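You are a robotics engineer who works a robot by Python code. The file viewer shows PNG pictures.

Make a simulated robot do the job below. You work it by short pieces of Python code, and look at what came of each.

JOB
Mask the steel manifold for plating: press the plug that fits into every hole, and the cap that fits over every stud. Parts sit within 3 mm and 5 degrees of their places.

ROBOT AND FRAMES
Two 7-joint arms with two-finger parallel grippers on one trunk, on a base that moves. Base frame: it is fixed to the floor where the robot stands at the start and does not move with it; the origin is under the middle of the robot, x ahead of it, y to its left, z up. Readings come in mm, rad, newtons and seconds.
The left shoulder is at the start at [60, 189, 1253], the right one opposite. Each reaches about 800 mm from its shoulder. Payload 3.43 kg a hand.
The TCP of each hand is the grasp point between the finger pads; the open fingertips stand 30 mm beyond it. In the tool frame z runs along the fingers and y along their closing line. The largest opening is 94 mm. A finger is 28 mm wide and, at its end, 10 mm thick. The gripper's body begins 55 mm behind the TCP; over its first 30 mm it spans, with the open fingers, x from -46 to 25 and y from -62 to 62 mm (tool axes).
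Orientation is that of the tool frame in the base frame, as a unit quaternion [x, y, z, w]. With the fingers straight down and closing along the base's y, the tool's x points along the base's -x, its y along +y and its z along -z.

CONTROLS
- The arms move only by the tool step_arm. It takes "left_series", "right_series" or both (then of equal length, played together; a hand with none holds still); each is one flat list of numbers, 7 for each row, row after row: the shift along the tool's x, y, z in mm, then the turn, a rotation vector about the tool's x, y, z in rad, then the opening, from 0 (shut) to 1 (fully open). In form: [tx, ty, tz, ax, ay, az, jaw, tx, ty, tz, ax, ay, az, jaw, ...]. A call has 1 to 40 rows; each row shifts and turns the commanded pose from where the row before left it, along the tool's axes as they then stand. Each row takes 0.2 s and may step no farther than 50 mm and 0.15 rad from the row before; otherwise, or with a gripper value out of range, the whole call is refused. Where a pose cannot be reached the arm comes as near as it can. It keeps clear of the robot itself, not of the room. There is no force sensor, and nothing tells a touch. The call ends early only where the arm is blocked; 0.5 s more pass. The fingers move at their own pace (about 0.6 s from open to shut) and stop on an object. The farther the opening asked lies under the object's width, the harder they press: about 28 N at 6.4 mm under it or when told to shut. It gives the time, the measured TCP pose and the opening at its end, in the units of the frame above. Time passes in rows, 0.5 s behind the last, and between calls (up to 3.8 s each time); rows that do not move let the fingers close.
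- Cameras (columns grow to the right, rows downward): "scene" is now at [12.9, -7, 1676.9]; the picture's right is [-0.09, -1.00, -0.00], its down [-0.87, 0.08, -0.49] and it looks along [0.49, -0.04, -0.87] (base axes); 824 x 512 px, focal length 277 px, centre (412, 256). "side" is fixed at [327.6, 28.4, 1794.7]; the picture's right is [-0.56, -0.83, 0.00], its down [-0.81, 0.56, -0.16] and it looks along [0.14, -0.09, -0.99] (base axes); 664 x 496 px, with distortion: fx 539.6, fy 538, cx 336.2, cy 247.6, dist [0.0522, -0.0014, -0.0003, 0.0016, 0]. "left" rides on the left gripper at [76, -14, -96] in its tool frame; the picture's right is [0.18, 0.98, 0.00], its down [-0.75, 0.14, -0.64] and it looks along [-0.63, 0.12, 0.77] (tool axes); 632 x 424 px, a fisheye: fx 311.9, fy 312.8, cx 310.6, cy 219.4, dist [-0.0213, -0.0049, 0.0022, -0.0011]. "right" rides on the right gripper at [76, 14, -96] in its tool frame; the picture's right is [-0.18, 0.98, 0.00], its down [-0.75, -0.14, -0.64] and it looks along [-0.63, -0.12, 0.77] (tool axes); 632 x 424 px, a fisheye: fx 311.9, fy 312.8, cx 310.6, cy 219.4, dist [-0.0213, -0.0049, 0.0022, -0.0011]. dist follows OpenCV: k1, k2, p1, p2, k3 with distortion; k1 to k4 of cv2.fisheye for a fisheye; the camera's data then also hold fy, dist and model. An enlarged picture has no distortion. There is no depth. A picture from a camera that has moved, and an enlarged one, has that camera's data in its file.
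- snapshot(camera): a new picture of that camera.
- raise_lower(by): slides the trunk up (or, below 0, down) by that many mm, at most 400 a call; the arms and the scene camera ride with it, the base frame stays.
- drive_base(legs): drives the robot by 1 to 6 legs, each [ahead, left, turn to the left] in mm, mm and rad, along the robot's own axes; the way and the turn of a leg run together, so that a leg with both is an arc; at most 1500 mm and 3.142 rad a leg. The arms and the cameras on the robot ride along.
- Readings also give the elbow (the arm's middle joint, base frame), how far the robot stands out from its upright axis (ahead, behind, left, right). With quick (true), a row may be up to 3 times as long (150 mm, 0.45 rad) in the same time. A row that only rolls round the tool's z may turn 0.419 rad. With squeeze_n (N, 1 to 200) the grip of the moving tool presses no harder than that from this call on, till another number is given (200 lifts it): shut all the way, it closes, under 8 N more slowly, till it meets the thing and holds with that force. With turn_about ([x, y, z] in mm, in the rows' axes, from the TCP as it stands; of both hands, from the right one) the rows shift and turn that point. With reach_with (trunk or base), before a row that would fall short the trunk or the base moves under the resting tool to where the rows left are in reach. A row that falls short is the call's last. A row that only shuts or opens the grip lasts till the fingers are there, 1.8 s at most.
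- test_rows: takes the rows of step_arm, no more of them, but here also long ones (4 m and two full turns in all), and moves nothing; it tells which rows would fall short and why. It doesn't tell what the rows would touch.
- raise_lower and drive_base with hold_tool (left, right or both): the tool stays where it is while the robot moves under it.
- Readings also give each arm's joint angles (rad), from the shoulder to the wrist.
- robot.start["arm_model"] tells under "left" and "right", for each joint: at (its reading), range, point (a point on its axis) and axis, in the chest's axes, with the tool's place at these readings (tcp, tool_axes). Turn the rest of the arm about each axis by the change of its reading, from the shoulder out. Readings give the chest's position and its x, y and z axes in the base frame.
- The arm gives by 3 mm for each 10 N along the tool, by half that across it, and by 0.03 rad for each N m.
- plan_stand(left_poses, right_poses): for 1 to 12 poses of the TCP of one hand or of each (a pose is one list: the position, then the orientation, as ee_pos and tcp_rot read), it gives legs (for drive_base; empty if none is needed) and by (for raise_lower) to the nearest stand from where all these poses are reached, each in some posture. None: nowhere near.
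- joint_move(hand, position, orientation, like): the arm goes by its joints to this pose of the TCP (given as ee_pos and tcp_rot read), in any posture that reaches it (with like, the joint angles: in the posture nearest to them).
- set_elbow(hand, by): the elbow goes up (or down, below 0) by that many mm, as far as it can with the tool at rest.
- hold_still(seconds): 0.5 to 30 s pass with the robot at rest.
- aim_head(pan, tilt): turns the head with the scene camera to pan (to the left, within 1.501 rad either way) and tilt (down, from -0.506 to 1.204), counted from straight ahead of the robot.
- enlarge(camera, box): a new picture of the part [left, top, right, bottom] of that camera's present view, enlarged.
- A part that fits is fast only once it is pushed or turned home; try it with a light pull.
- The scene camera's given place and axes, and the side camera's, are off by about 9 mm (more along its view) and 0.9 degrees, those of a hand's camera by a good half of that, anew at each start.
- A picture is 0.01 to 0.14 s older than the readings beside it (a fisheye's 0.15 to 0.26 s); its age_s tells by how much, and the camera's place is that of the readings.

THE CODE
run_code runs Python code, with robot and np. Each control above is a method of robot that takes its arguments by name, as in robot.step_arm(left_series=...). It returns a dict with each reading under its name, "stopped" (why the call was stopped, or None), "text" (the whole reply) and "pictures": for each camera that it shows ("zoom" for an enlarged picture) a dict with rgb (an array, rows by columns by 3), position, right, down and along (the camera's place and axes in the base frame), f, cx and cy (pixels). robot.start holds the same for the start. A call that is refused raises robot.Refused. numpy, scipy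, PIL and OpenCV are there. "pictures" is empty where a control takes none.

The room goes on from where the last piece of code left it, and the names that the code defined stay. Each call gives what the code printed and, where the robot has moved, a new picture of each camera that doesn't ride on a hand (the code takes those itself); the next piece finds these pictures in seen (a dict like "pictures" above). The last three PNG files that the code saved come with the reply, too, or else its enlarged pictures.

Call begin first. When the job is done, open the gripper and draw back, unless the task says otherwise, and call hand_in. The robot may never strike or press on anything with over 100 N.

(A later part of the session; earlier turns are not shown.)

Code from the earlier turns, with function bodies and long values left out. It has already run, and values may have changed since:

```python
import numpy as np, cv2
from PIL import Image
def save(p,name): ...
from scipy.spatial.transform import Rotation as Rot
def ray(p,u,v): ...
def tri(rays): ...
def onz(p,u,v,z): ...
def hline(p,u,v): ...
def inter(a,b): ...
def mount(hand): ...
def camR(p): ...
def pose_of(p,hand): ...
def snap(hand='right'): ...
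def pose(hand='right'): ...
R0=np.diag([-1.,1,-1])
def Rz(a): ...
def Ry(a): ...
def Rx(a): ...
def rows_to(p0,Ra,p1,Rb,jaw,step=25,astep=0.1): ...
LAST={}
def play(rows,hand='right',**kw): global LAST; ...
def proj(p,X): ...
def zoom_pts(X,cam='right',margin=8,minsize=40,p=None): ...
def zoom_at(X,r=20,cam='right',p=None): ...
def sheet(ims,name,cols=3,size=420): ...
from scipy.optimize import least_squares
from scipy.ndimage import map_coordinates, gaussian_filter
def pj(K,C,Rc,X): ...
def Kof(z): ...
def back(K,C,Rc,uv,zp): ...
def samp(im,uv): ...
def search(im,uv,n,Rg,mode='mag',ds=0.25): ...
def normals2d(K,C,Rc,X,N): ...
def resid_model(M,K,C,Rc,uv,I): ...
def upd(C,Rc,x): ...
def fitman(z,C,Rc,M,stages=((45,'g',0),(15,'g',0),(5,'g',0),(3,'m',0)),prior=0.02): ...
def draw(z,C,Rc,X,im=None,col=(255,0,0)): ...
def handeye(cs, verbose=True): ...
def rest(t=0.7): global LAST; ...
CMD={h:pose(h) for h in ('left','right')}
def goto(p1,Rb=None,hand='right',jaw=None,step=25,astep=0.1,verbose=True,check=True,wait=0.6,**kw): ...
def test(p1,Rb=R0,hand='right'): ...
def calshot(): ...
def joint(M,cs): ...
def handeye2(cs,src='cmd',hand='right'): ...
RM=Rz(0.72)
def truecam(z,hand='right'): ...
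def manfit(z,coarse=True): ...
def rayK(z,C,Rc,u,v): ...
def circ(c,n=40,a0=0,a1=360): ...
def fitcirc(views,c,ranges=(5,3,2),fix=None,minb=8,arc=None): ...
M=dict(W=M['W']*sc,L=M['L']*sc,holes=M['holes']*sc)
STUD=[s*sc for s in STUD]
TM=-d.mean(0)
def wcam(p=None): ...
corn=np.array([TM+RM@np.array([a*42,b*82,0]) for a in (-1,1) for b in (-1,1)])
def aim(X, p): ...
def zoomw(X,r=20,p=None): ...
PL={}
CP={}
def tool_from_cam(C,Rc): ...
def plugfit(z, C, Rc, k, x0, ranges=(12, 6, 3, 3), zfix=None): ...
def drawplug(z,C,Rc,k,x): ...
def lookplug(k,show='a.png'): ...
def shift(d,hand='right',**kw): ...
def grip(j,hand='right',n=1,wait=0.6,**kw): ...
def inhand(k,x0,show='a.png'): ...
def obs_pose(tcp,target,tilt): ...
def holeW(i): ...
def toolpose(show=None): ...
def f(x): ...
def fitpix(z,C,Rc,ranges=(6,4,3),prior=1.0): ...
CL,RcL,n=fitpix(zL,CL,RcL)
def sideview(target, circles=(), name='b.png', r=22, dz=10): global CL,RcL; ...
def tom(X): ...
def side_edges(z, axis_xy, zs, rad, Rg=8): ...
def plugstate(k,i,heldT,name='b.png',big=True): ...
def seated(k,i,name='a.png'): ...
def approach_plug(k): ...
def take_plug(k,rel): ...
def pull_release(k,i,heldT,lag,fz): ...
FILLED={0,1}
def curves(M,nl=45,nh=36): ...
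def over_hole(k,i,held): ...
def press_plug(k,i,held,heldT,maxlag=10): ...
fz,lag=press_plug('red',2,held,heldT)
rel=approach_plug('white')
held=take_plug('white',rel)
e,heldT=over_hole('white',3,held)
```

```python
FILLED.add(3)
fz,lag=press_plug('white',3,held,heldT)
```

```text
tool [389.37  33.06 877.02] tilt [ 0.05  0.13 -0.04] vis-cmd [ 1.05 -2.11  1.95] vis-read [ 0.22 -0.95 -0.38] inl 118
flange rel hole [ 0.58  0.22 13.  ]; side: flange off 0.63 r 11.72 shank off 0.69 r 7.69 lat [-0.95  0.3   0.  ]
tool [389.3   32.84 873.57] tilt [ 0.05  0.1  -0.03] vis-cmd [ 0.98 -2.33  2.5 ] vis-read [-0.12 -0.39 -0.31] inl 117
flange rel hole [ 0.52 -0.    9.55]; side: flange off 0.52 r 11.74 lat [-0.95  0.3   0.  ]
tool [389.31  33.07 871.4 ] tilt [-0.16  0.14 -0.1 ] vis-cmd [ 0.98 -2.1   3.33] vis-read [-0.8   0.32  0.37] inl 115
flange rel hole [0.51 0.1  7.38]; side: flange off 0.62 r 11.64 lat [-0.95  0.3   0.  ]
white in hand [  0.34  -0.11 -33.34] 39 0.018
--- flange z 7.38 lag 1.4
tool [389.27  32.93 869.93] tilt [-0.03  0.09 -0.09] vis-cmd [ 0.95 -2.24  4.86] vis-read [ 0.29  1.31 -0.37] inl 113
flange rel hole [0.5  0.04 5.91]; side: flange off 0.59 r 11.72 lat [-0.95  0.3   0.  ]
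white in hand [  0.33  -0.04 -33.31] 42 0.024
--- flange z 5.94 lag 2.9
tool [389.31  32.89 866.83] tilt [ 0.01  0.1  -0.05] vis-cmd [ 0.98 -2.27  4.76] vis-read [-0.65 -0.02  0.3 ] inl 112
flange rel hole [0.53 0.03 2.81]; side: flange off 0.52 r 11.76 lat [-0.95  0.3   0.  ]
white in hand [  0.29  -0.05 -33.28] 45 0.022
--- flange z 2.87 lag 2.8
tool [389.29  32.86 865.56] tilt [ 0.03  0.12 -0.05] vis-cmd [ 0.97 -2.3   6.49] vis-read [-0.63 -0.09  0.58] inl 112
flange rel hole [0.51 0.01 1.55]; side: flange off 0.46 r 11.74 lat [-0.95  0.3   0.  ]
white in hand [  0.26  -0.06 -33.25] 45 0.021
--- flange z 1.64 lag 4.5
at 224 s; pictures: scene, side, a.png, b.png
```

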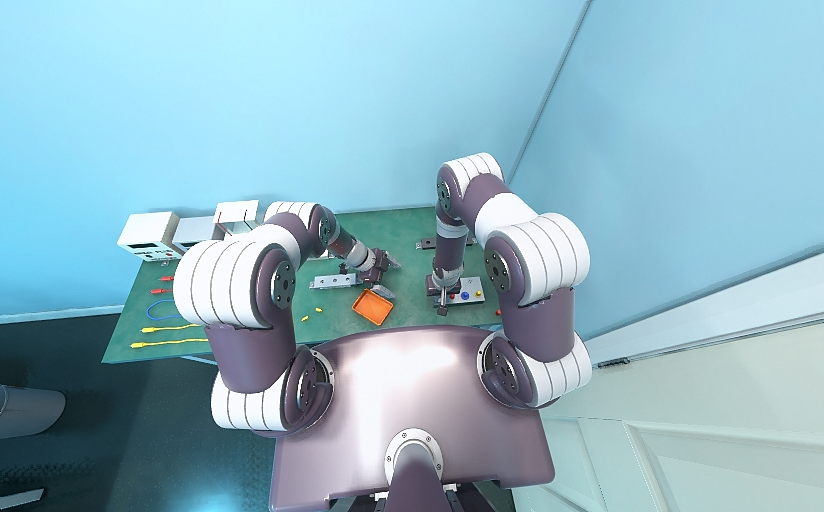

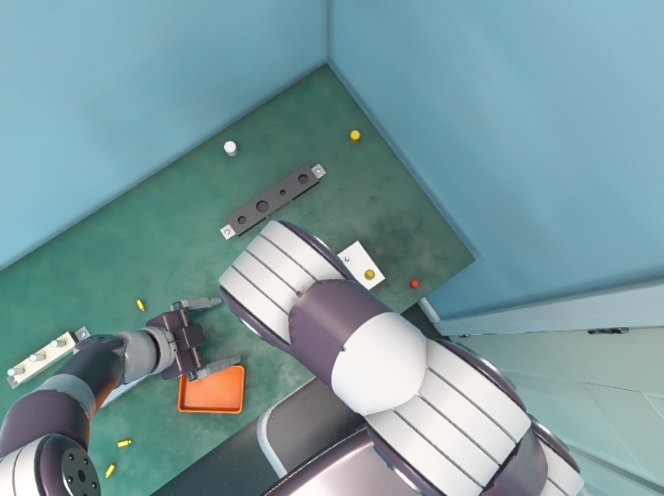

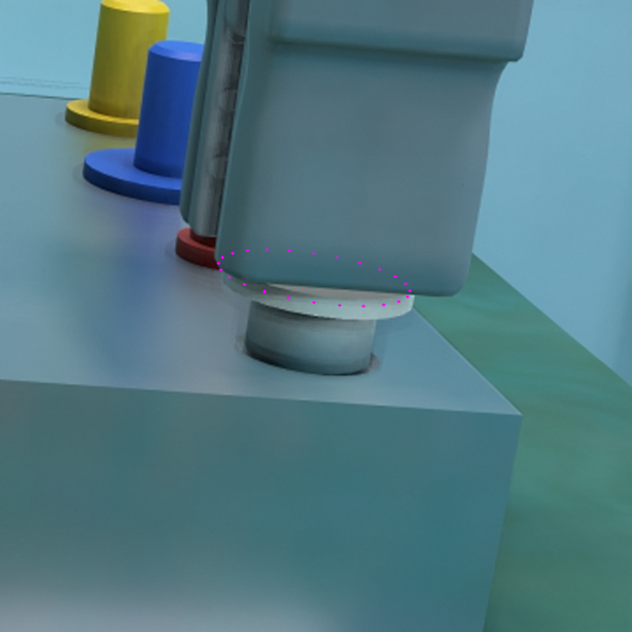

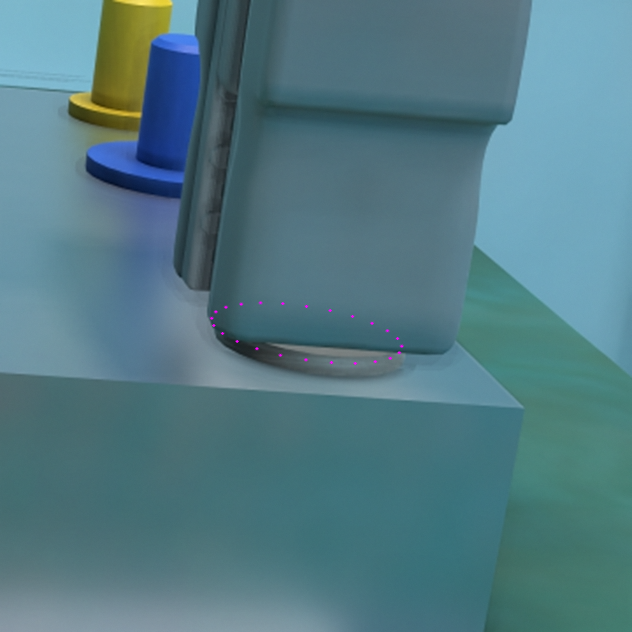

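```python
pull_release('white',3,heldT,lag,fz)
CR=dict(red=7.,yellow=9.,white=11.)
def capfit(z,C,Rc,k,x0,ranges=(12,6,3,3),zfix=None,w=0.2):
    # upright cap, x0 = centre of its lower rim
    r0=CR[k]-0.02; x=np.array(x0[:3],float); K=Kof(z)
    if '_g' not in z: z['_g']=gaussian_filter(z['rgb'].astype(float),(0.7,0.7,0))
    for Rg in ranges:
        E=[]
        for dz,r,lo in ((22.,r0,-2),(0,r0,0.25)):
            X,N=circ(np.r_[x+[0,0,dz],r],72); t=(C-x)[:2];t/=np.linalg.norm(t); m=N[:,:2]@t>lo
            uv,n=normals2d(K,C,Rc,X[m],N[m]); e,b,ok=search(z['_g'],uv,n,Rg); E.append((e[ok&(b>7)],dz,r))
        def f(x):
            r=np.concatenate([np.hypot(*(back(K,C,Rc,e,x[2]+dz)[:,:2]-x[:2]).T)-rr for e,dz,rr in E])
            return np.r_[r,[w*(x[2]-zfix)]*10] if zfix is not None else r
        s=least_squares(f,x,loss='soft_l1',f_scale=0.15); s=least_squares(f,s.x,loss='cauchy',f_scale=0.08); x=s.x
    return x,len(s.fun),round(float(np.median(abs(s.fun))),3)
def drawcap(z,C,Rc,k,x):
    im=draw(z,C,Rc,circ(np.r_[x+[0,0,22],CR[k]])[0],None,(0,0,0)); return draw(z,C,Rc,circ(np.r_[x,CR[k]])[0],im,(255,0,255))
CAPW={k:np.r_[CP[k]['top'][:2],798.7] for k in CP}
def lookcap(k,show='b.png',R1=22):
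    p=snap(); C,Rc=truecam(p); g=CAPW[k]; z=zoomw(g+[0,0,11],21,p)
    x,n,m=capfit(z,C,Rc,k,g,ranges=(R1,10,5,3),zfix=g[2]); x,n,m=capfit(z,C,Rc,k,x,ranges=(3,3))
    pt,Rt=pose_of(p,'right'); print(k,'world',x,n,m,'rel to TCP (world axes)',x-pt,'cam-cmd',pt-CMD['right'][0])
    if show: Image.fromarray(drawcap(z,C,Rc,k,x)).save(show)
    return x-pt
g=CAPW['red']
goto((g[0],g[1],920),R0,jaw=32/94); goto((g[0],g[1],875),R0,step=15); rel=lookcap('red'); print(LAST['text'])
```

```text
tool [389.09  32.86 865.73] tilt [ 0.03 -0.13 -0.07] vis-cmd [ 0.76 -2.31  0.11] vis-read [-0.54 -1.11  0.24] inl 111
flange rel hole [0.45 0.   1.71]; side: flange off 0.44 r 11.71 lat [-0.95  0.3   0.  ]
pull: rose by 0.08
width 23.3
white seat [0.27 0.06 1.76] 88 0.027
right cmd [ 332.41 -153.22  920.  ] cam-cmd [-0.76 -1.82  2.7 ] [ 0.2   0.19 -0.12] read-cmd [ 1.79 -2.58  2.4 ] w 31.7
right cmd [ 332.41 -153.22  875.  ] cam-cmd [ 0.58 -2.81  1.32] [ 0.02  0.29 -0.12] read-cmd [ 1.09 -2.38  1.5 ] w 31.7
red world [ 331.9  -152.89  798.46] 99 0.015 rel to TCP (world axes) [ -1.09   3.13 -77.86] cam-cmd [ 0.58 -2.81  1.32]
time_s: 238.3
left_ee_pos: [454.9, 184.6, 880.6]
left_tcp_rot: [0.753, 0.586, -0.237, 0.184]
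left_gripper_width: 94.0
left_joint angles: [-0.127, 0.637, 1.325, 0.855, 1.045, 0.717, -2.639]
left_elbow: [365.9, 312.8, 1298.0]
right_ee_pos: [333.5, -155.6, 876.5]
right_tcp_rot: [0.001, 1.0, 0.001, -0.002]
right_gripper_width: 31.7
right_joint angles: [0.557, 0.614, 0.958, 1.777, 0.003, -0.206, -0.555]
right_elbow: [353.1, -165.5, 1354.8]
trunk travel left (down, up): [-832.0, 158.0]
robot x, y, heading: [77.9, 149.2, 0.002]
stands out: [461.0, 244.0, 261.0, 388.0]
chest position: [81.6, 152.7, 1259.7]
chest axes: [[1.0, 0.0038, -0.0015], [-0.0038, 1.0, 0.0007], [0.0015, -0.0007, 1.0]]
head pan, tilt: [-0.091, 1.061]
at 238 s; pictures: scene, side, a.png, b.png
```

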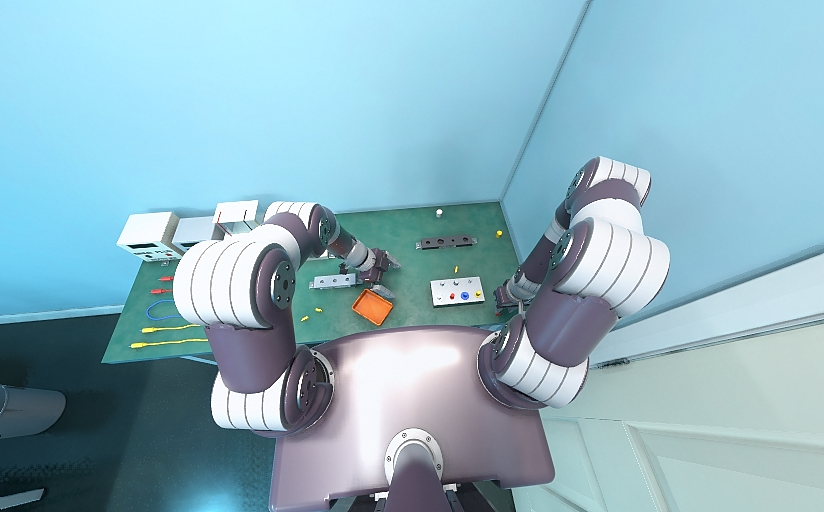

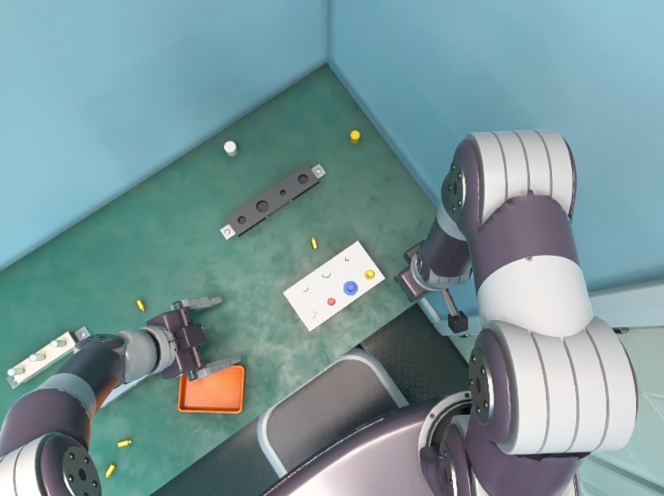

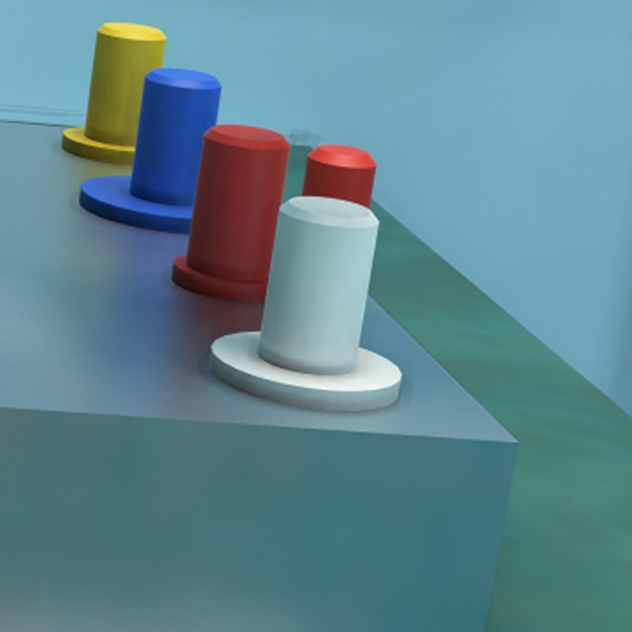

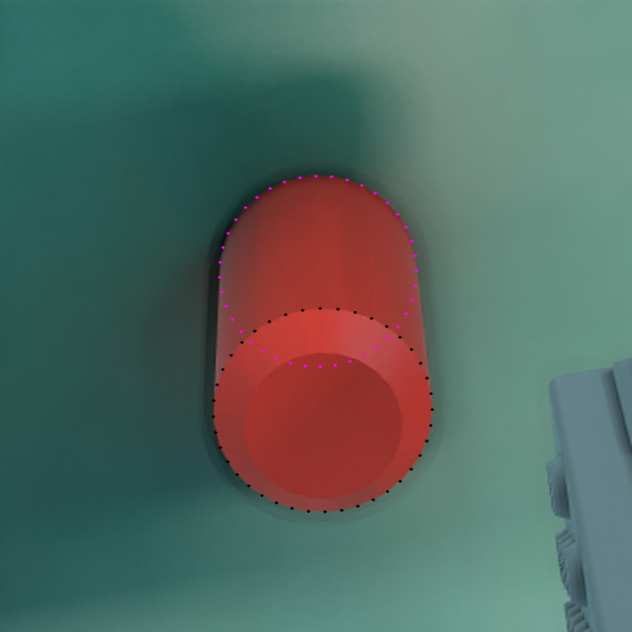

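```python
def descend_cap(k,rel,off=np.zeros(3)):
    shift(rel-off-[0,0,-60],step=10,verbose=False); rel=lookcap(k,None)
    shift((rel-off-[0,0,-44])*[0.7,0.7,1],step=6,verbose=False); rel=lookcap(k,None)
    shift((rel-off-[0,0,-36])*[0.7,0.7,1],step=4,verbose=False); rel=lookcap(k,'a.png')
    return rel
def inhandcap(k,x0,show='b.png',w=0.2):
    p=snap(); pt,Rt=pose_of(p,'right'); C,Rc=truecam(p)
    z=zoomw(pt+np.array(x0)+[0,0,11],21,p)
    x,n,m=capfit(z,C-pt,Rc,k,x0,ranges=(12,6,3,3),zfix=x0[2],w=w)
    print(k,'in hand',x,n,m)
    if show: Image.fromarray(drawcap(z,C-pt,Rc,k,x)).save(show)
    return x
rel=descend_cap('red',rel)
assert np.hypot(*rel[:2])<1.5 and -38<rel[2]<-34
grip(19/94); r=grip(0,n=2)
held=inhandcap('red',rel*[1,0,1],'b.png')
shift([0,0,15],step=5,verbose=False); shift([0,0,75],step=20,verbose=False)
held=inhandcap('red',held,'c.png')
```

```text
red world [ 332.47 -152.87  798.98] 98 0.016 rel to TCP (world axes) [ -0.13   0.31 -59.41] cam-cmd [ 1.28 -3.09  1.25]
red world [ 332.16 -151.9   799.37] 101 0.017 rel to TCP (world axes) [ -0.18  -0.93 -44.58] cam-cmd [ 1.1  -1.1   2.22]
red world [ 331.98 -152.3   799.44] 102 0.019 rel to TCP (world axes) [  0.34  -0.44 -36.26] cam-cmd [ 0.53 -1.33  2.55]
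width 18.6
width 12.7
red in hand [  0.06   0.23 -36.23] 75 0.039
red in hand [  0.25   0.24 -36.36] 68 0.027
at 249 s; pictures: scene, side, a.png, b.png, c.png
```

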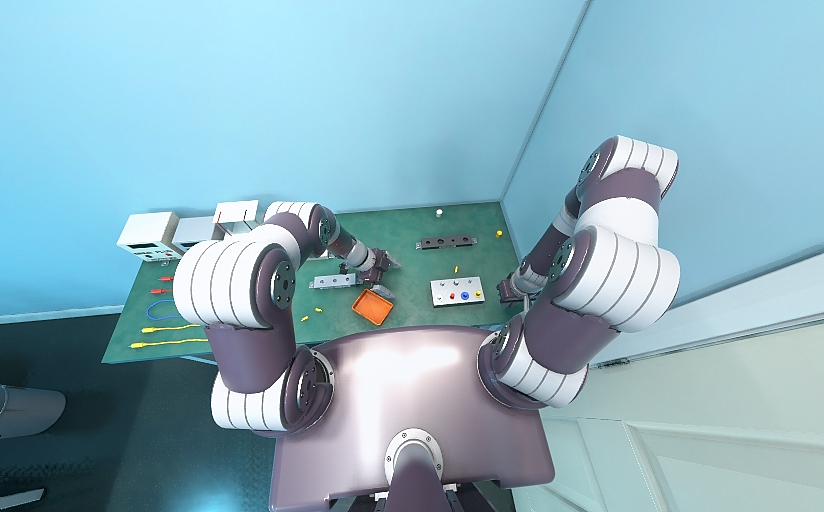

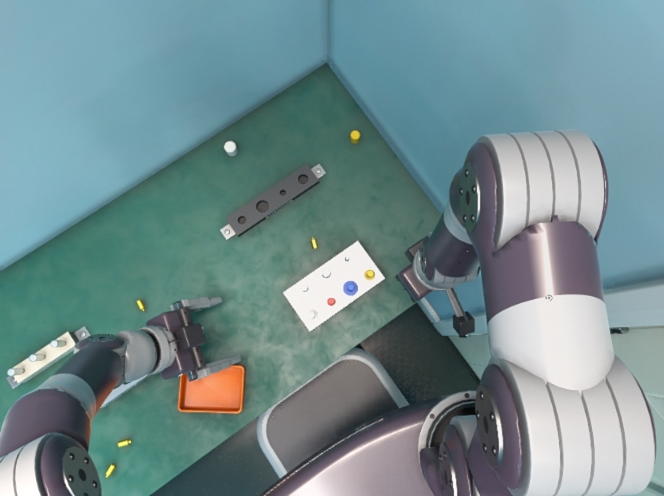

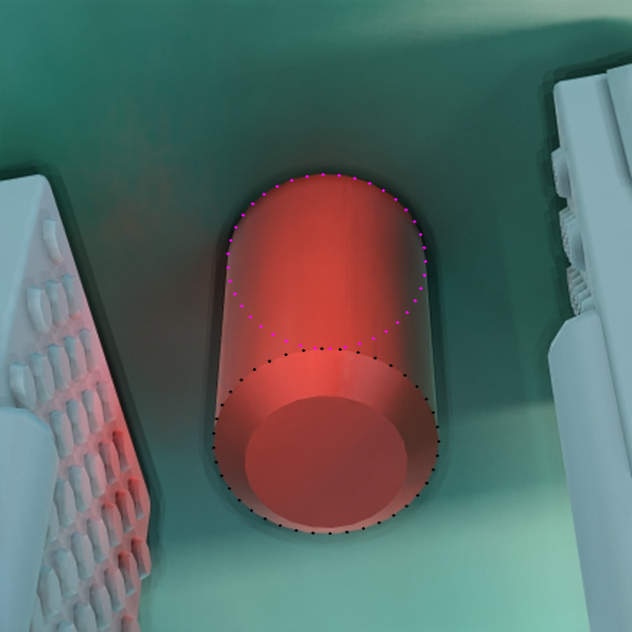

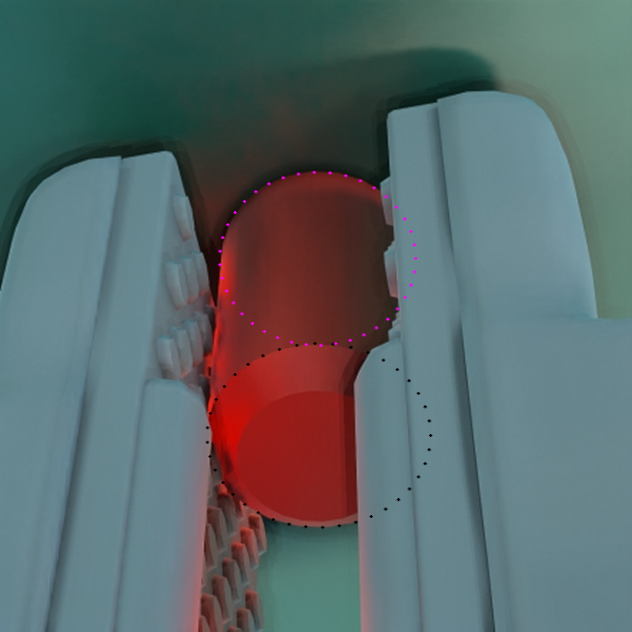

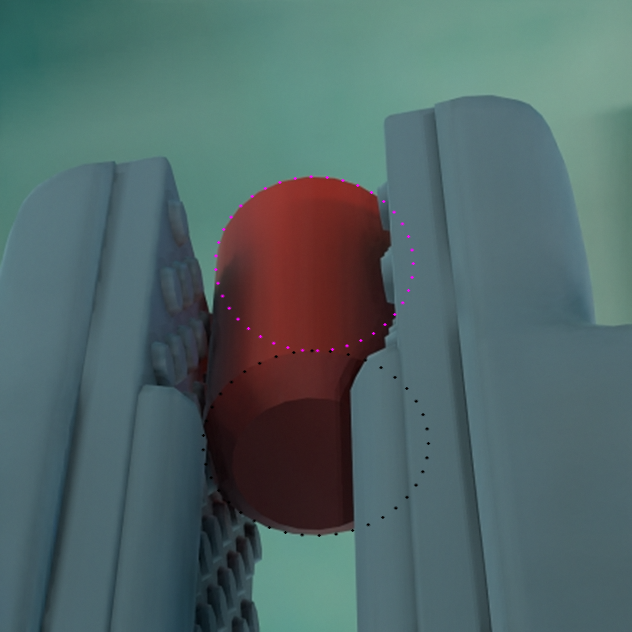

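```python
pl=snap('left'); Rr=camR(pl); HTL=Rr.T@(TM+RM@CL-pl['position']); HRL=Rr.T@(RM@RcL); print(HTL)
def register_left(name=None):
    global CL,RcL
    pl=snap('left'); Rr=camR(pl); CL=tom(pl['position']+Rr@HTL); RcL=RM.T@Rr@HRL; C0=CL.copy()
    zL=zoom_pts(np.r_[corn,corn+[0,0,20]],'left',8,p=pl)
    CL,RcL,n=fitpix(zL,CL,RcL,(14,8,4,3),prior=3.0); print('left reg',CL-C0,n)
    if name: Image.fromarray(draw(zL,CL,RcL,np.r_[curves(M)[0],*[circ(s_)[0] for s_ in STUD]])[::-1,::-1]).save(name)
pL,RL=obs_pose((535,165,880),(425,-30),35)
shift([0,0,30],'left',verbose=False); goto(pL+[0,0,30],RL,'left'); goto(pL,RL,'left'); print(LAST['left_joint angles'])
register_left('a.png')
def studW(i): return TM+RM@STUD[i][:3]
s_=studW(0); goto((s_[0],s_[1]+1.5,925),R0); goto((s_[0],s_[1]+1.5,898),R0,step=10)
def capstate(k,i,heldT,name='b.png'):
    pt,Rt=toolpose(); b=tom(pt+Rt@heldT); sx=STUD[i][:2]
    zs=sideview(np.r_[sx,0],[np.r_[b,CR[k]]],name=name,dz=max(8,b[2]*0.7),r=16)
    o,r1,lat=side_edges(zs,b[:2],b[2]+np.linspace(1.0,3.0,6),CR[k])
    msg='rim rel stud foot %s; side off %.2f r %.2f'%(b-np.r_[sx,0],o,r1)
    if b[2]>18.5:
        o2,r2,_=side_edges(zs,sx,np.linspace(15.2,16.2,5),STUD[i][3]+0.7,Rg=6); msg+=' stud off %.2f r %.2f'%(o2,r2)
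    print(msg,lat)
    return b+np.r_[o/lat[0],0,0]-np.r_[sx,0]
heldT=R0.T@held; e=capstate('red',0,heldT); print(e); toolpose('c.png')
```

```text
[ 0.94 -1.31 -1.13]
left cmd [535. 165. 910.] cam-cmd [ 0.39  1.2  -1.76] [0.32 0.12 0.18] read-cmd [ 1.   2.4 -1.3] w 94.0
left cmd [535. 165. 880.] cam-cmd [-0.02  2.28 -1.25] [0.2  0.09 0.11] read-cmd [-0.4 -0.1  0. ] w 94.0
[-0.166, 1.091, 0.735, 0.756, 0.728, 0.941, -2.473]
left reg [ 3.76 -4.8   1.12] 118
right cmd [436.48 -74.04 925.  ] cam-cmd [ 2.8  -1.38  1.53] [ 0.02  0.13 -0.03] read-cmd [ 2.52 -1.16  1.8 ] w 12.7
right cmd [436.48 -74.04 898.  ] cam-cmd [-0.32 -0.25  2.02] [ 0.09  0.2  -0.03] read-cmd [ 1.02 -1.36  1.  ] w 12.7
tool [437.41 -75.67 898.97] tilt [ 0.02  0.15 -0.08] vis-cmd [ 0.93 -1.62  0.97] vis-read [ 1.25 -1.37 -1.05] inl 158
rim rel stud foot [ 1.09  0.11 31.92]; side off 0.89 r 7.24 stud off 0.12 r 3.89 [-0.92  0.4   0.  ]
[ 0.12  0.11 31.92]
tool [437.41 -75.67 898.97] tilt [ 0.02  0.15 -0.08] vis-cmd [ 0.93 -1.62  0.97] vis-read [ 1.25 -1.37 -1.05] inl 158
at 259 s; pictures: scene, side, a.png, b.png, c.png
```

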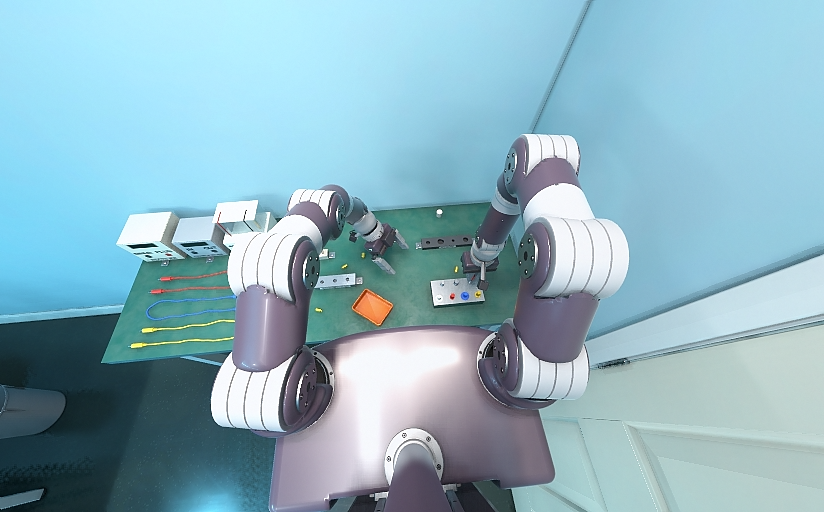

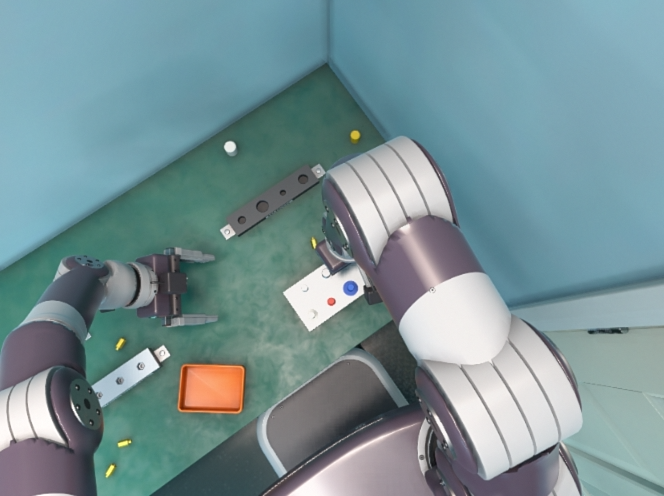

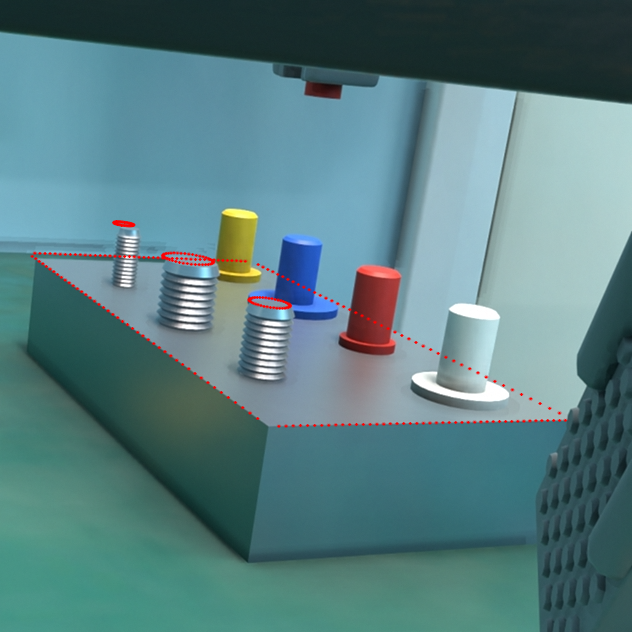

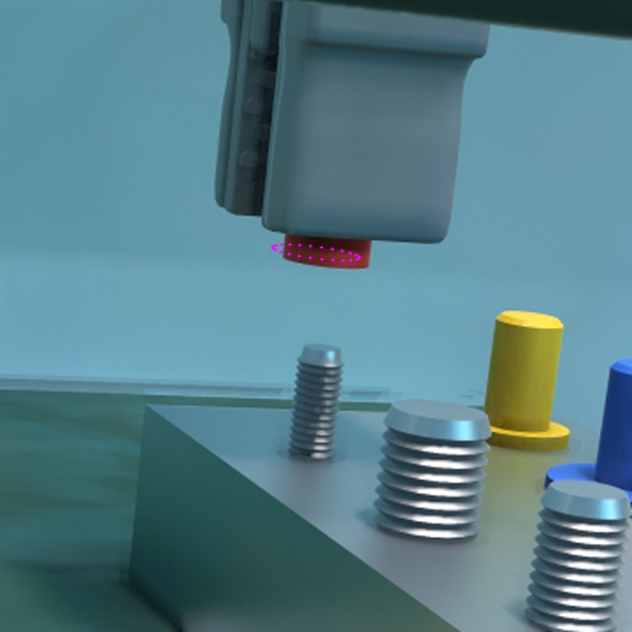

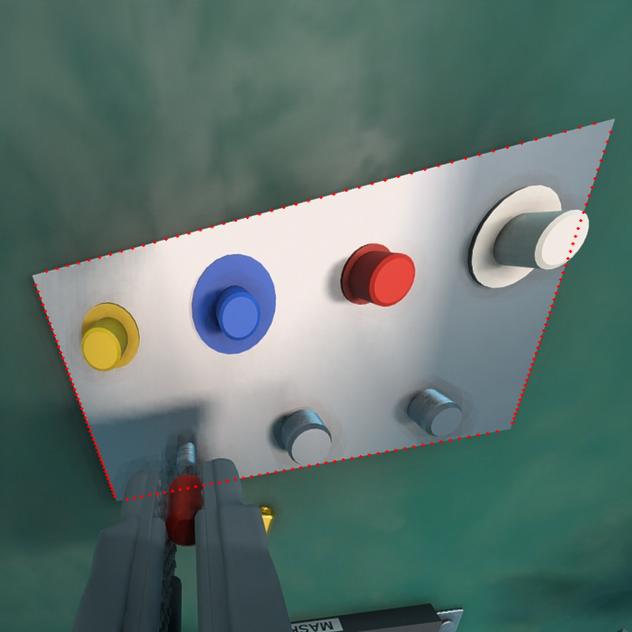

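```python
CAPPED=set()
def sidefeat(C):
    X=[];T=[]
    for sx in (-1,1):
        for a in np.linspace(-.47,.47,30):
            X.append([sx*42,a*164,0]);T.append([0,1,0]); X.append([a*84,sx*82,0]);T.append([1,0,0])
    for cx,cy in ((42,82),(42,-82)):
        for zz in np.linspace(-28,-3,12): X.append([cx,cy,zz]);T.append([0,0,1])
    def sil(xy,r,zs):
        d=np.r_[xy,0]-C;d[2]=0;d/=np.linalg.norm(d);lat=np.cross(d,[0,0,1.])
        for sg in (-1,1):
            for zz in zs: X.append(np.r_[xy,zz]+sg*r*lat);T.append([0,0,1])
    for h in M['holes']: sil(h[:2],5.97,np.linspace(6,19,9))
    for i,s in enumerate(STUD):
        if i in CAPPED: continue
        for a in np.linspace(0,2*np.pi,20,endpoint=False):
            X.append(s[:3]+s[3]*np.array([np.cos(a),np.sin(a),0]));T.append([-np.sin(a),np.cos(a),0])
    return np.array(X,float),np.array(T,float)
def fitpix(z,C,Rc,ranges=(6,4,3),prior=1.0):
    K=Kof(z); g=gaussian_filter(z['rgb'].astype(float),(0.7,0.7,0)); C0,Rc0=C.copy(),Rc.copy()
    for Rg in ranges:
        X,T=sidefeat(C); uv=pj(K,C,Rc,X); t=pj(K,C,Rc,X+0.1*T)-uv; t/=np.linalg.norm(t,axis=1)[:,None]; n=np.c_[t[:,1],-t[:,0]]
        e,b,ok=search(g,uv,n,Rg); ok&=b>6
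        def f(x):
            c,r=upd(C,Rc,x); return np.r_[((pj(K,c,r,X[ok])-e[ok])*n[ok]).sum(1),prior*0.1*(c-C0)/2,prior*0.1*Rot.from_matrix(r@Rc0.T).as_rotvec()/0.005]
        s=least_squares(f,np.zeros(6),loss='soft_l1',f_scale=0.5,x_scale=[1,1,1,.005,.005,.005]);s=least_squares(f,s.x,loss='cauchy',f_scale=0.3,x_scale=[1,1,1,.005,.005,.005]); C,Rc=upd(C,Rc,s.x)
    return C,Rc,int((abs(s.fun)<0.4).sum())
def register_left(name=None):
    global CL,RcL
    pl=snap('left'); Rr=camR(pl); CL=tom(pl['position']+Rr@HTL); RcL=RM.T@Rr@HRL; C0=CL.copy()
    zL=zoom_pts(np.r_[corn,corn+[0,0,20]],'left',8,p=pl)
    CL,RcL,n=fitpix(zL,CL,RcL,(14,8,5,3,2),prior=3.0); print('left reg',CL-C0,n)
    if name: Image.fromarray(draw(zL,CL,RcL,sidefeat(CL)[0])[::-1,::-1]).save(name)
register_left('a.png')
def capstate(k,i,heldT,name='b.png'):
    pt,Rt=toolpose(); b=tom(pt+Rt@heldT); sx=STUD[i][:2]
    zs=sideview(np.r_[sx,0],[np.r_[b,CR[k]]],name=name,dz=max(8,b[2]*0.7),r=16)
    o,r1,lat=side_edges(zs,b[:2],b[2]+np.linspace(1.2,3.2,6),CR[k],Rg=13)
    msg='rim rel stud foot %s; side off %.2f r %.2f'%(b-np.r_[sx,0],o,r1)
    if b[2]>18.5:
        o2,r2,_=side_edges(zs,sx,np.linspace(15.2,16.2,5),STUD[i][3]+0.7,Rg=6); msg+=' stud off %.2f r %.2f'%(o2,r2)
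    print(msg,lat)
    return b+np.r_[o/lat[0],0,0]-np.r_[sx,0]
e=capstate('red',0,heldT); print(e)
```

```text
left reg [-1.58 -2.42 -0.61] 225
tool [437.41 -75.66 898.97] tilt [ 0.01  0.14 -0.08] vis-cmd [ 0.93 -1.61  0.97] vis-read [ 1.25 -1.36 -1.04] inl 158
rim rel stud foot [ 1.09  0.12 31.93]; side off -0.07 r 6.90 stud off 0.03 r 3.55 [-0.92  0.39  0.  ]
[ 1.16  0.12 31.93]
at 259 s; pictures: a.png, b.png
```

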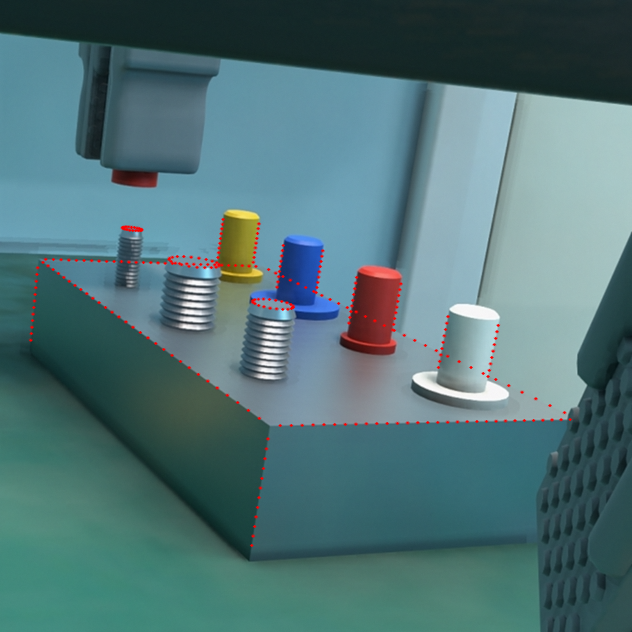

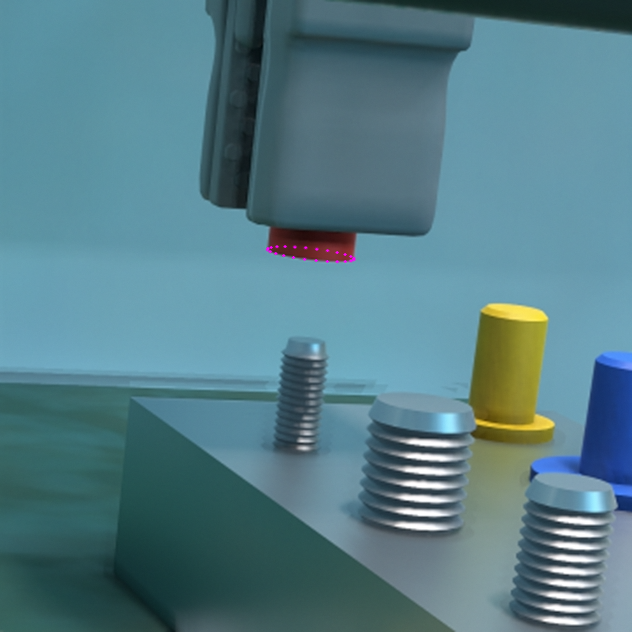

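```python
def centre_cap(k,i,heldT,e):
    for zt,gn in ((24.5,1.),(21.8,0.8),(19.5,0.8)):
        shift(RM@((np.array([0,0,zt])-e)*[gn,gn,1]),step=5,verbose=False); e=capstate(k,i,heldT)
    print('e',e); return e
e=centre_cap('red',0,heldT,e)
```

```text
tool [437.23 -75.3  891.36] tilt [-0.01  0.14 -0.08] vis-cmd [ 1.91 -1.12  0.8 ] vis-read [ 0.08 -1.01 -0.94] inl 155
rim rel stud foot [ 0.91  0.47 24.32]; side off -0.07 r 6.92 stud off 0.02 r 3.59 [-0.92  0.39  0.  ]
tool [436.06 -75.79 888.28] tilt [-0.02  0.15 -0.08] vis-cmd [ 1.53 -1.23  0.24] vis-read [ 0.04 -1.35 -0.04] inl 155
rim rel stud foot [-0.26 -0.02 21.24]; side off -0.08 r 6.92 stud off 0.04 r 3.56 [-0.92  0.39  0.  ]
tool [435.97 -76.08 887.33] tilt [-0.01  0.14 -0.08] vis-cmd [ 1.3  -1.54  1.02] vis-read [ 0.08 -0.61  0.49] inl 155
rim rel stud foot [-0.35 -0.3  20.29]; side off -0.08 r 6.91 stud off 0.02 r 3.56 [-0.92  0.39  0.  ]
e [-0.27 -0.3  20.29]
at 262 s; pictures: scene, side, b.png
```

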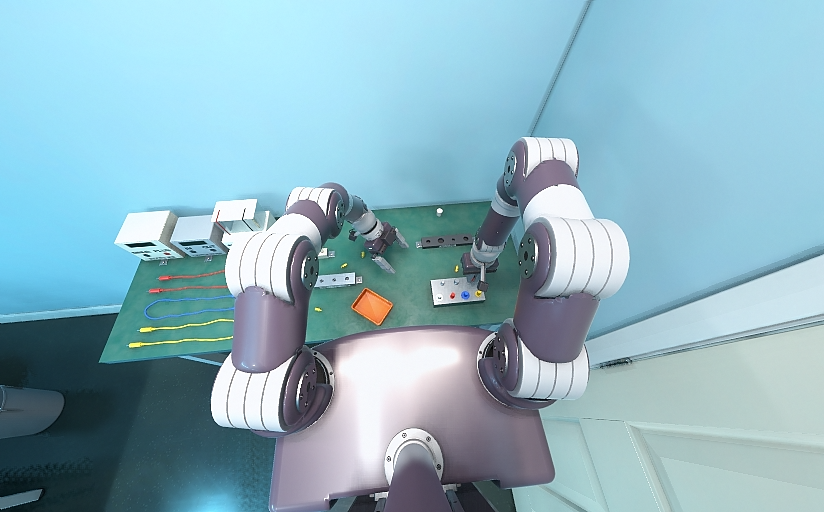

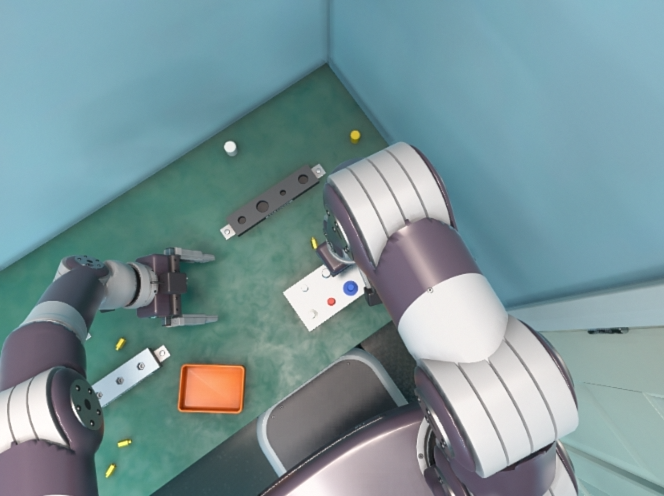

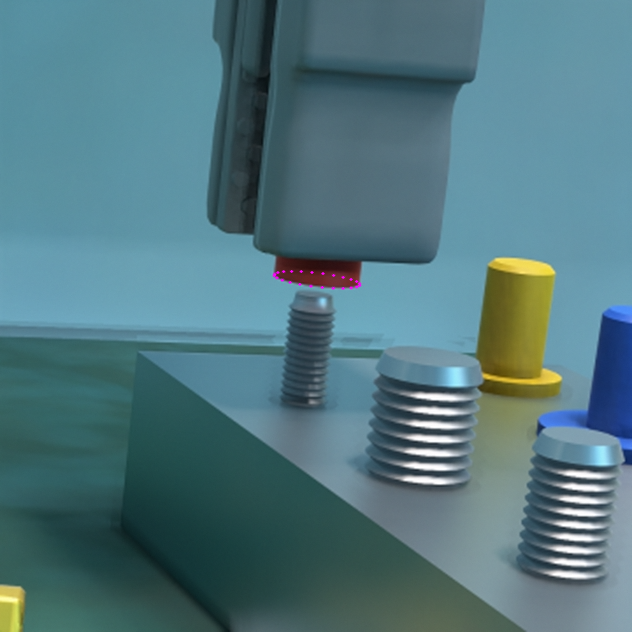

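```python
def press_cap(k,i,held,heldT,e,maxlag=9):
    CAPPED.add(i)
    h2=held.copy(); n0=e[2]-CMD['right'][0][2]
    shift(RM@(-e*[0.5,0.5,0]+[0,0,-5.5]),step=2,verbose=False); e=capstate(k,i,heldT,'a.png')
    lag=e[2]-CMD['right'][0][2]-n0; print('--- z %.2f lag %.1f'%(e[2],lag))
    assert e[2]<16.8 and np.hypot(*e[:2])<1.0
    for j in range(10):
        shift([0,0,-4 if e[2]>8 else -3],step=1.5,verbose=False); e=capstate(k,i,heldT,'b.png'); h2=inhandcap(k,h2,'c.png',w=0.03)
        lag=e[2]-CMD['right'][0][2]-n0; fz=e[2]
        print('--- rim z %.2f lag %.1f slip %.2f'%(fz,lag,h2[2]-held[2]))
        if (fz<0.7 and lag>4.5) or lag>maxlag or h2[2]-held[2]>2: break
    return fz,lag
fz,lag=press_cap('red',0,held,heldT,e)
```

```text
tool [436.42 -76.1  881.59] tilt [-0.02  0.11 -0.09] vis-cmd [ 1.62 -1.7   0.79] vis-read [0.41 0.03 0.01] inl 155
rim rel stud foot [ 0.12 -0.33 14.55]; side off -0.08 r 6.93 [-0.92  0.39  0.  ]
--- z 14.55 lag -0.2
tool [436.29 -76.31 878.21] tilt [ 0.06  0.14 -0.09] vis-cmd [ 1.49 -1.92  1.4 ] vis-read [ 0.02 -0.08 -0.43] inl 154
rim rel stud foot [-0.04 -0.49 11.17]; side off -0.03 r 6.94 [-0.92  0.39  0.  ]
red in hand [  0.26   0.18 -36.35] 77 0.017
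--- rim z 11.17 lag 0.4 slip 0.01
tool [436.01 -76.15 874.37] tilt [-0.02  0.14 -0.09] vis-cmd [ 1.21 -1.76  1.57] vis-read [ 0.41 -1.19 -0.5 ] inl 149
rim rel stud foot [-0.32 -0.38  7.33]; side off -0.07 r 6.90 [-0.92  0.39  0.  ]
red in hand [  0.35   0.13 -36.44] 77 0.016
--- rim z 7.33 lag 0.5 slip -0.07
tool [436.03 -76.17 871.12] tilt [ 0.01  0.13 -0.08] vis-cmd [ 1.23 -1.78  1.31] vis-read [-0.09 -0.23  0.43] inl 147
rim rel stud foot [-0.29 -0.38  4.08]; side off -0.03 r 6.91 [-0.92  0.39  0.  ]
red in hand [  0.31   0.15 -36.41] 78 0.02
--- rim z 4.08 lag 0.3 slip -0.04
tool [436.08 -76.12 868.07] tilt [-0.03  0.13 -0.08] vis-cmd [ 1.28 -1.73  1.26] vis-read [ 0.01 -0.25 -0.95] inl 145
rim rel stud foot [-0.25 -0.36  1.03]; side off -0.14 r 7.04 [-0.92  0.39  0.  ]
red in hand [  0.34   0.14 -36.44] 77 0.016
--- rim z 1.03 lag 0.2 slip -0.08
tool [436.01 -75.55 867.06] tilt [-0.05  0.1  -0.06] vis-cmd [ 1.21 -1.16  3.25] vis-read [-0.48 -0.63  0.28] inl 144
rim rel stud foot [-0.28  0.2   0.02]; side off -0.16 r 6.95 [-0.92  0.39  0.  ]
red in hand [  0.49   0.08 -36.64] 75 0.018
--- rim z 0.02 lag 2.2 slip -0.28
tool [436.17 -75.45 867.03] tilt [-0.1  -0.03 -0.04] vis-cmd [ 1.37 -1.05  6.23] vis-read [-0.41 -0.57  0.4 ] inl 143
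rim rel stud foot [-0.04  0.27 -0.01]; side off -0.13 r 6.93 [-0.92  0.39  0.  ]
red in hand [  0.32   0.14 -36.12] 74 0.023
--- rim z -0.01 lag 5.2 slip 0.24
at 272 s; pictures: scene, side, a.png, b.png, c.png
```

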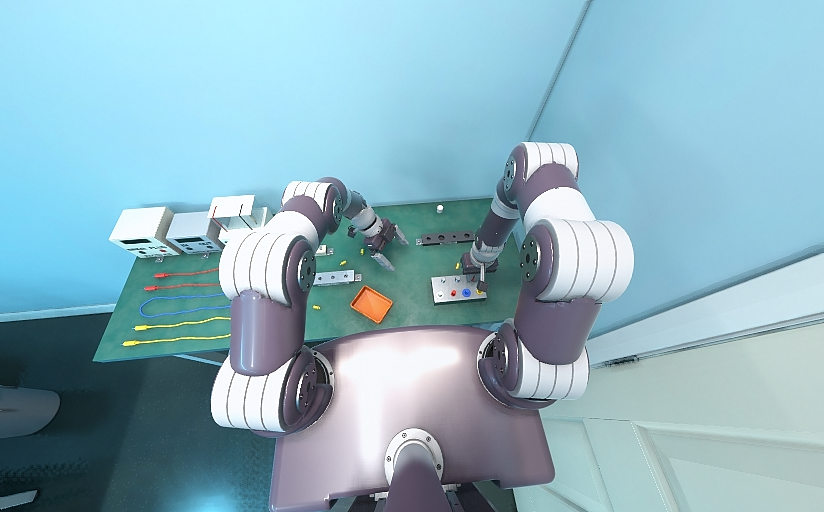

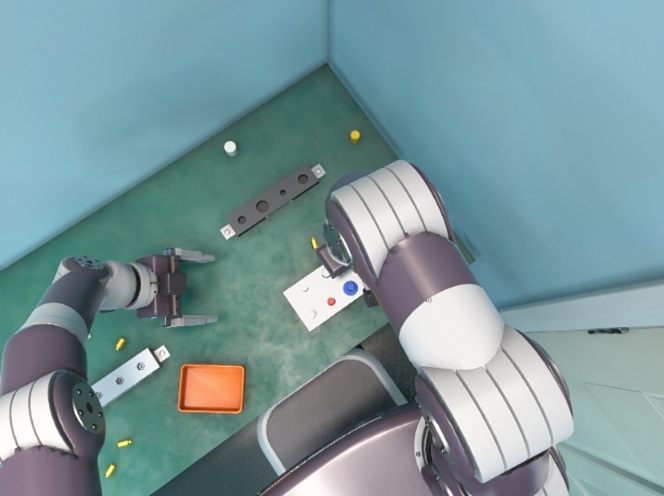

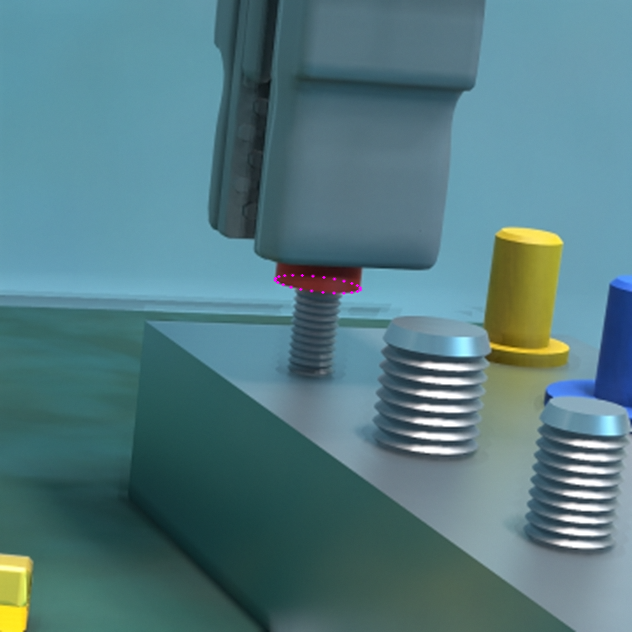

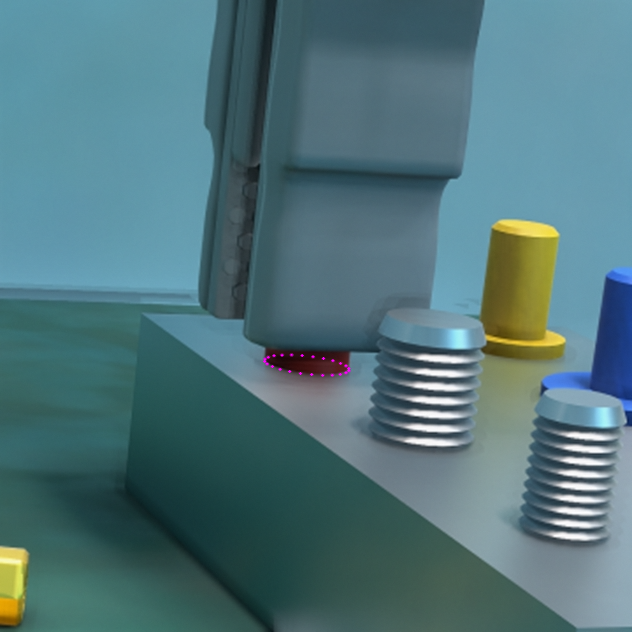

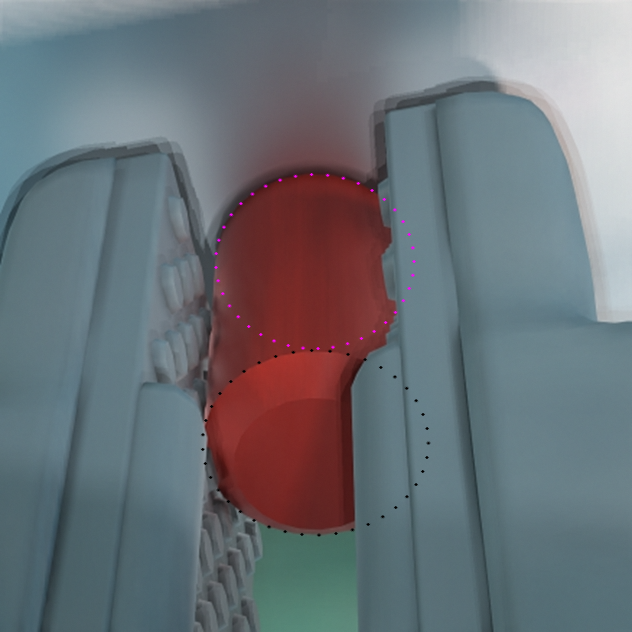

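```python
shift([0,0,-1.5],verbose=False); lag+=1.5
shift([0,0,lag+2.2],step=2,verbose=False); e=capstate('red',0,heldT,'a.png'); print('pull: rose by %.2f'%(e[2]-fz)); inhandcap('red',held,None,w=0.03)
print(LAST['text'])
```

```text
tool [436.04 -75.52 866.9 ] tilt [-0.01  0.12 -0.11] vis-cmd [ 1.24 -1.13 -1.31] vis-read [-0.41 -0.61  0.26] inl 144
rim rel stud foot [-0.26  0.25 -0.14]; side off -0.35 r 6.94 [-0.92  0.39  0.  ]
pull: rose by -0.14
red in hand [  0.65   0.13 -36.06] 75 0.015
time_s: 274.8
left_ee_pos: [535.3, 166.2, 880.6]
left_tcp_rot: [0.823, 0.482, -0.26, 0.15]
left_gripper_width: 94.0
left_joint angles: [-0.166, 0.99, 0.761, 0.819, 0.723, 0.949, -2.463]
left_elbow: [419.8, 297.3, 1257.7]
right_ee_pos: [438.6, -75.1, 868.1]
right_tcp_rot: [0.001, 1.0, 0.001, -0.002]
right_gripper_width: 12.7
right_joint angles: [0.138, 0.578, 0.932, 1.571, 0.014, 0.061, -0.147]
right_elbow: [385.6, -69.4, 1341.8]
trunk travel left (down, up): [-806.0, 184.0]
robot x, y, heading: [78.0, 149.2, 0.002]
stands out: [571.0, 244.0, 264.0, 278.0]
chest position: [82.6, 152.4, 1233.6]
chest axes: [[1.0, 0.0038, -0.0026], [-0.0038, 1.0, 0.0005], [0.0026, -0.0005, 1.0]]
head pan, tilt: [-0.091, 1.061]
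at 275 s; pictures: scene, side, a.png
```

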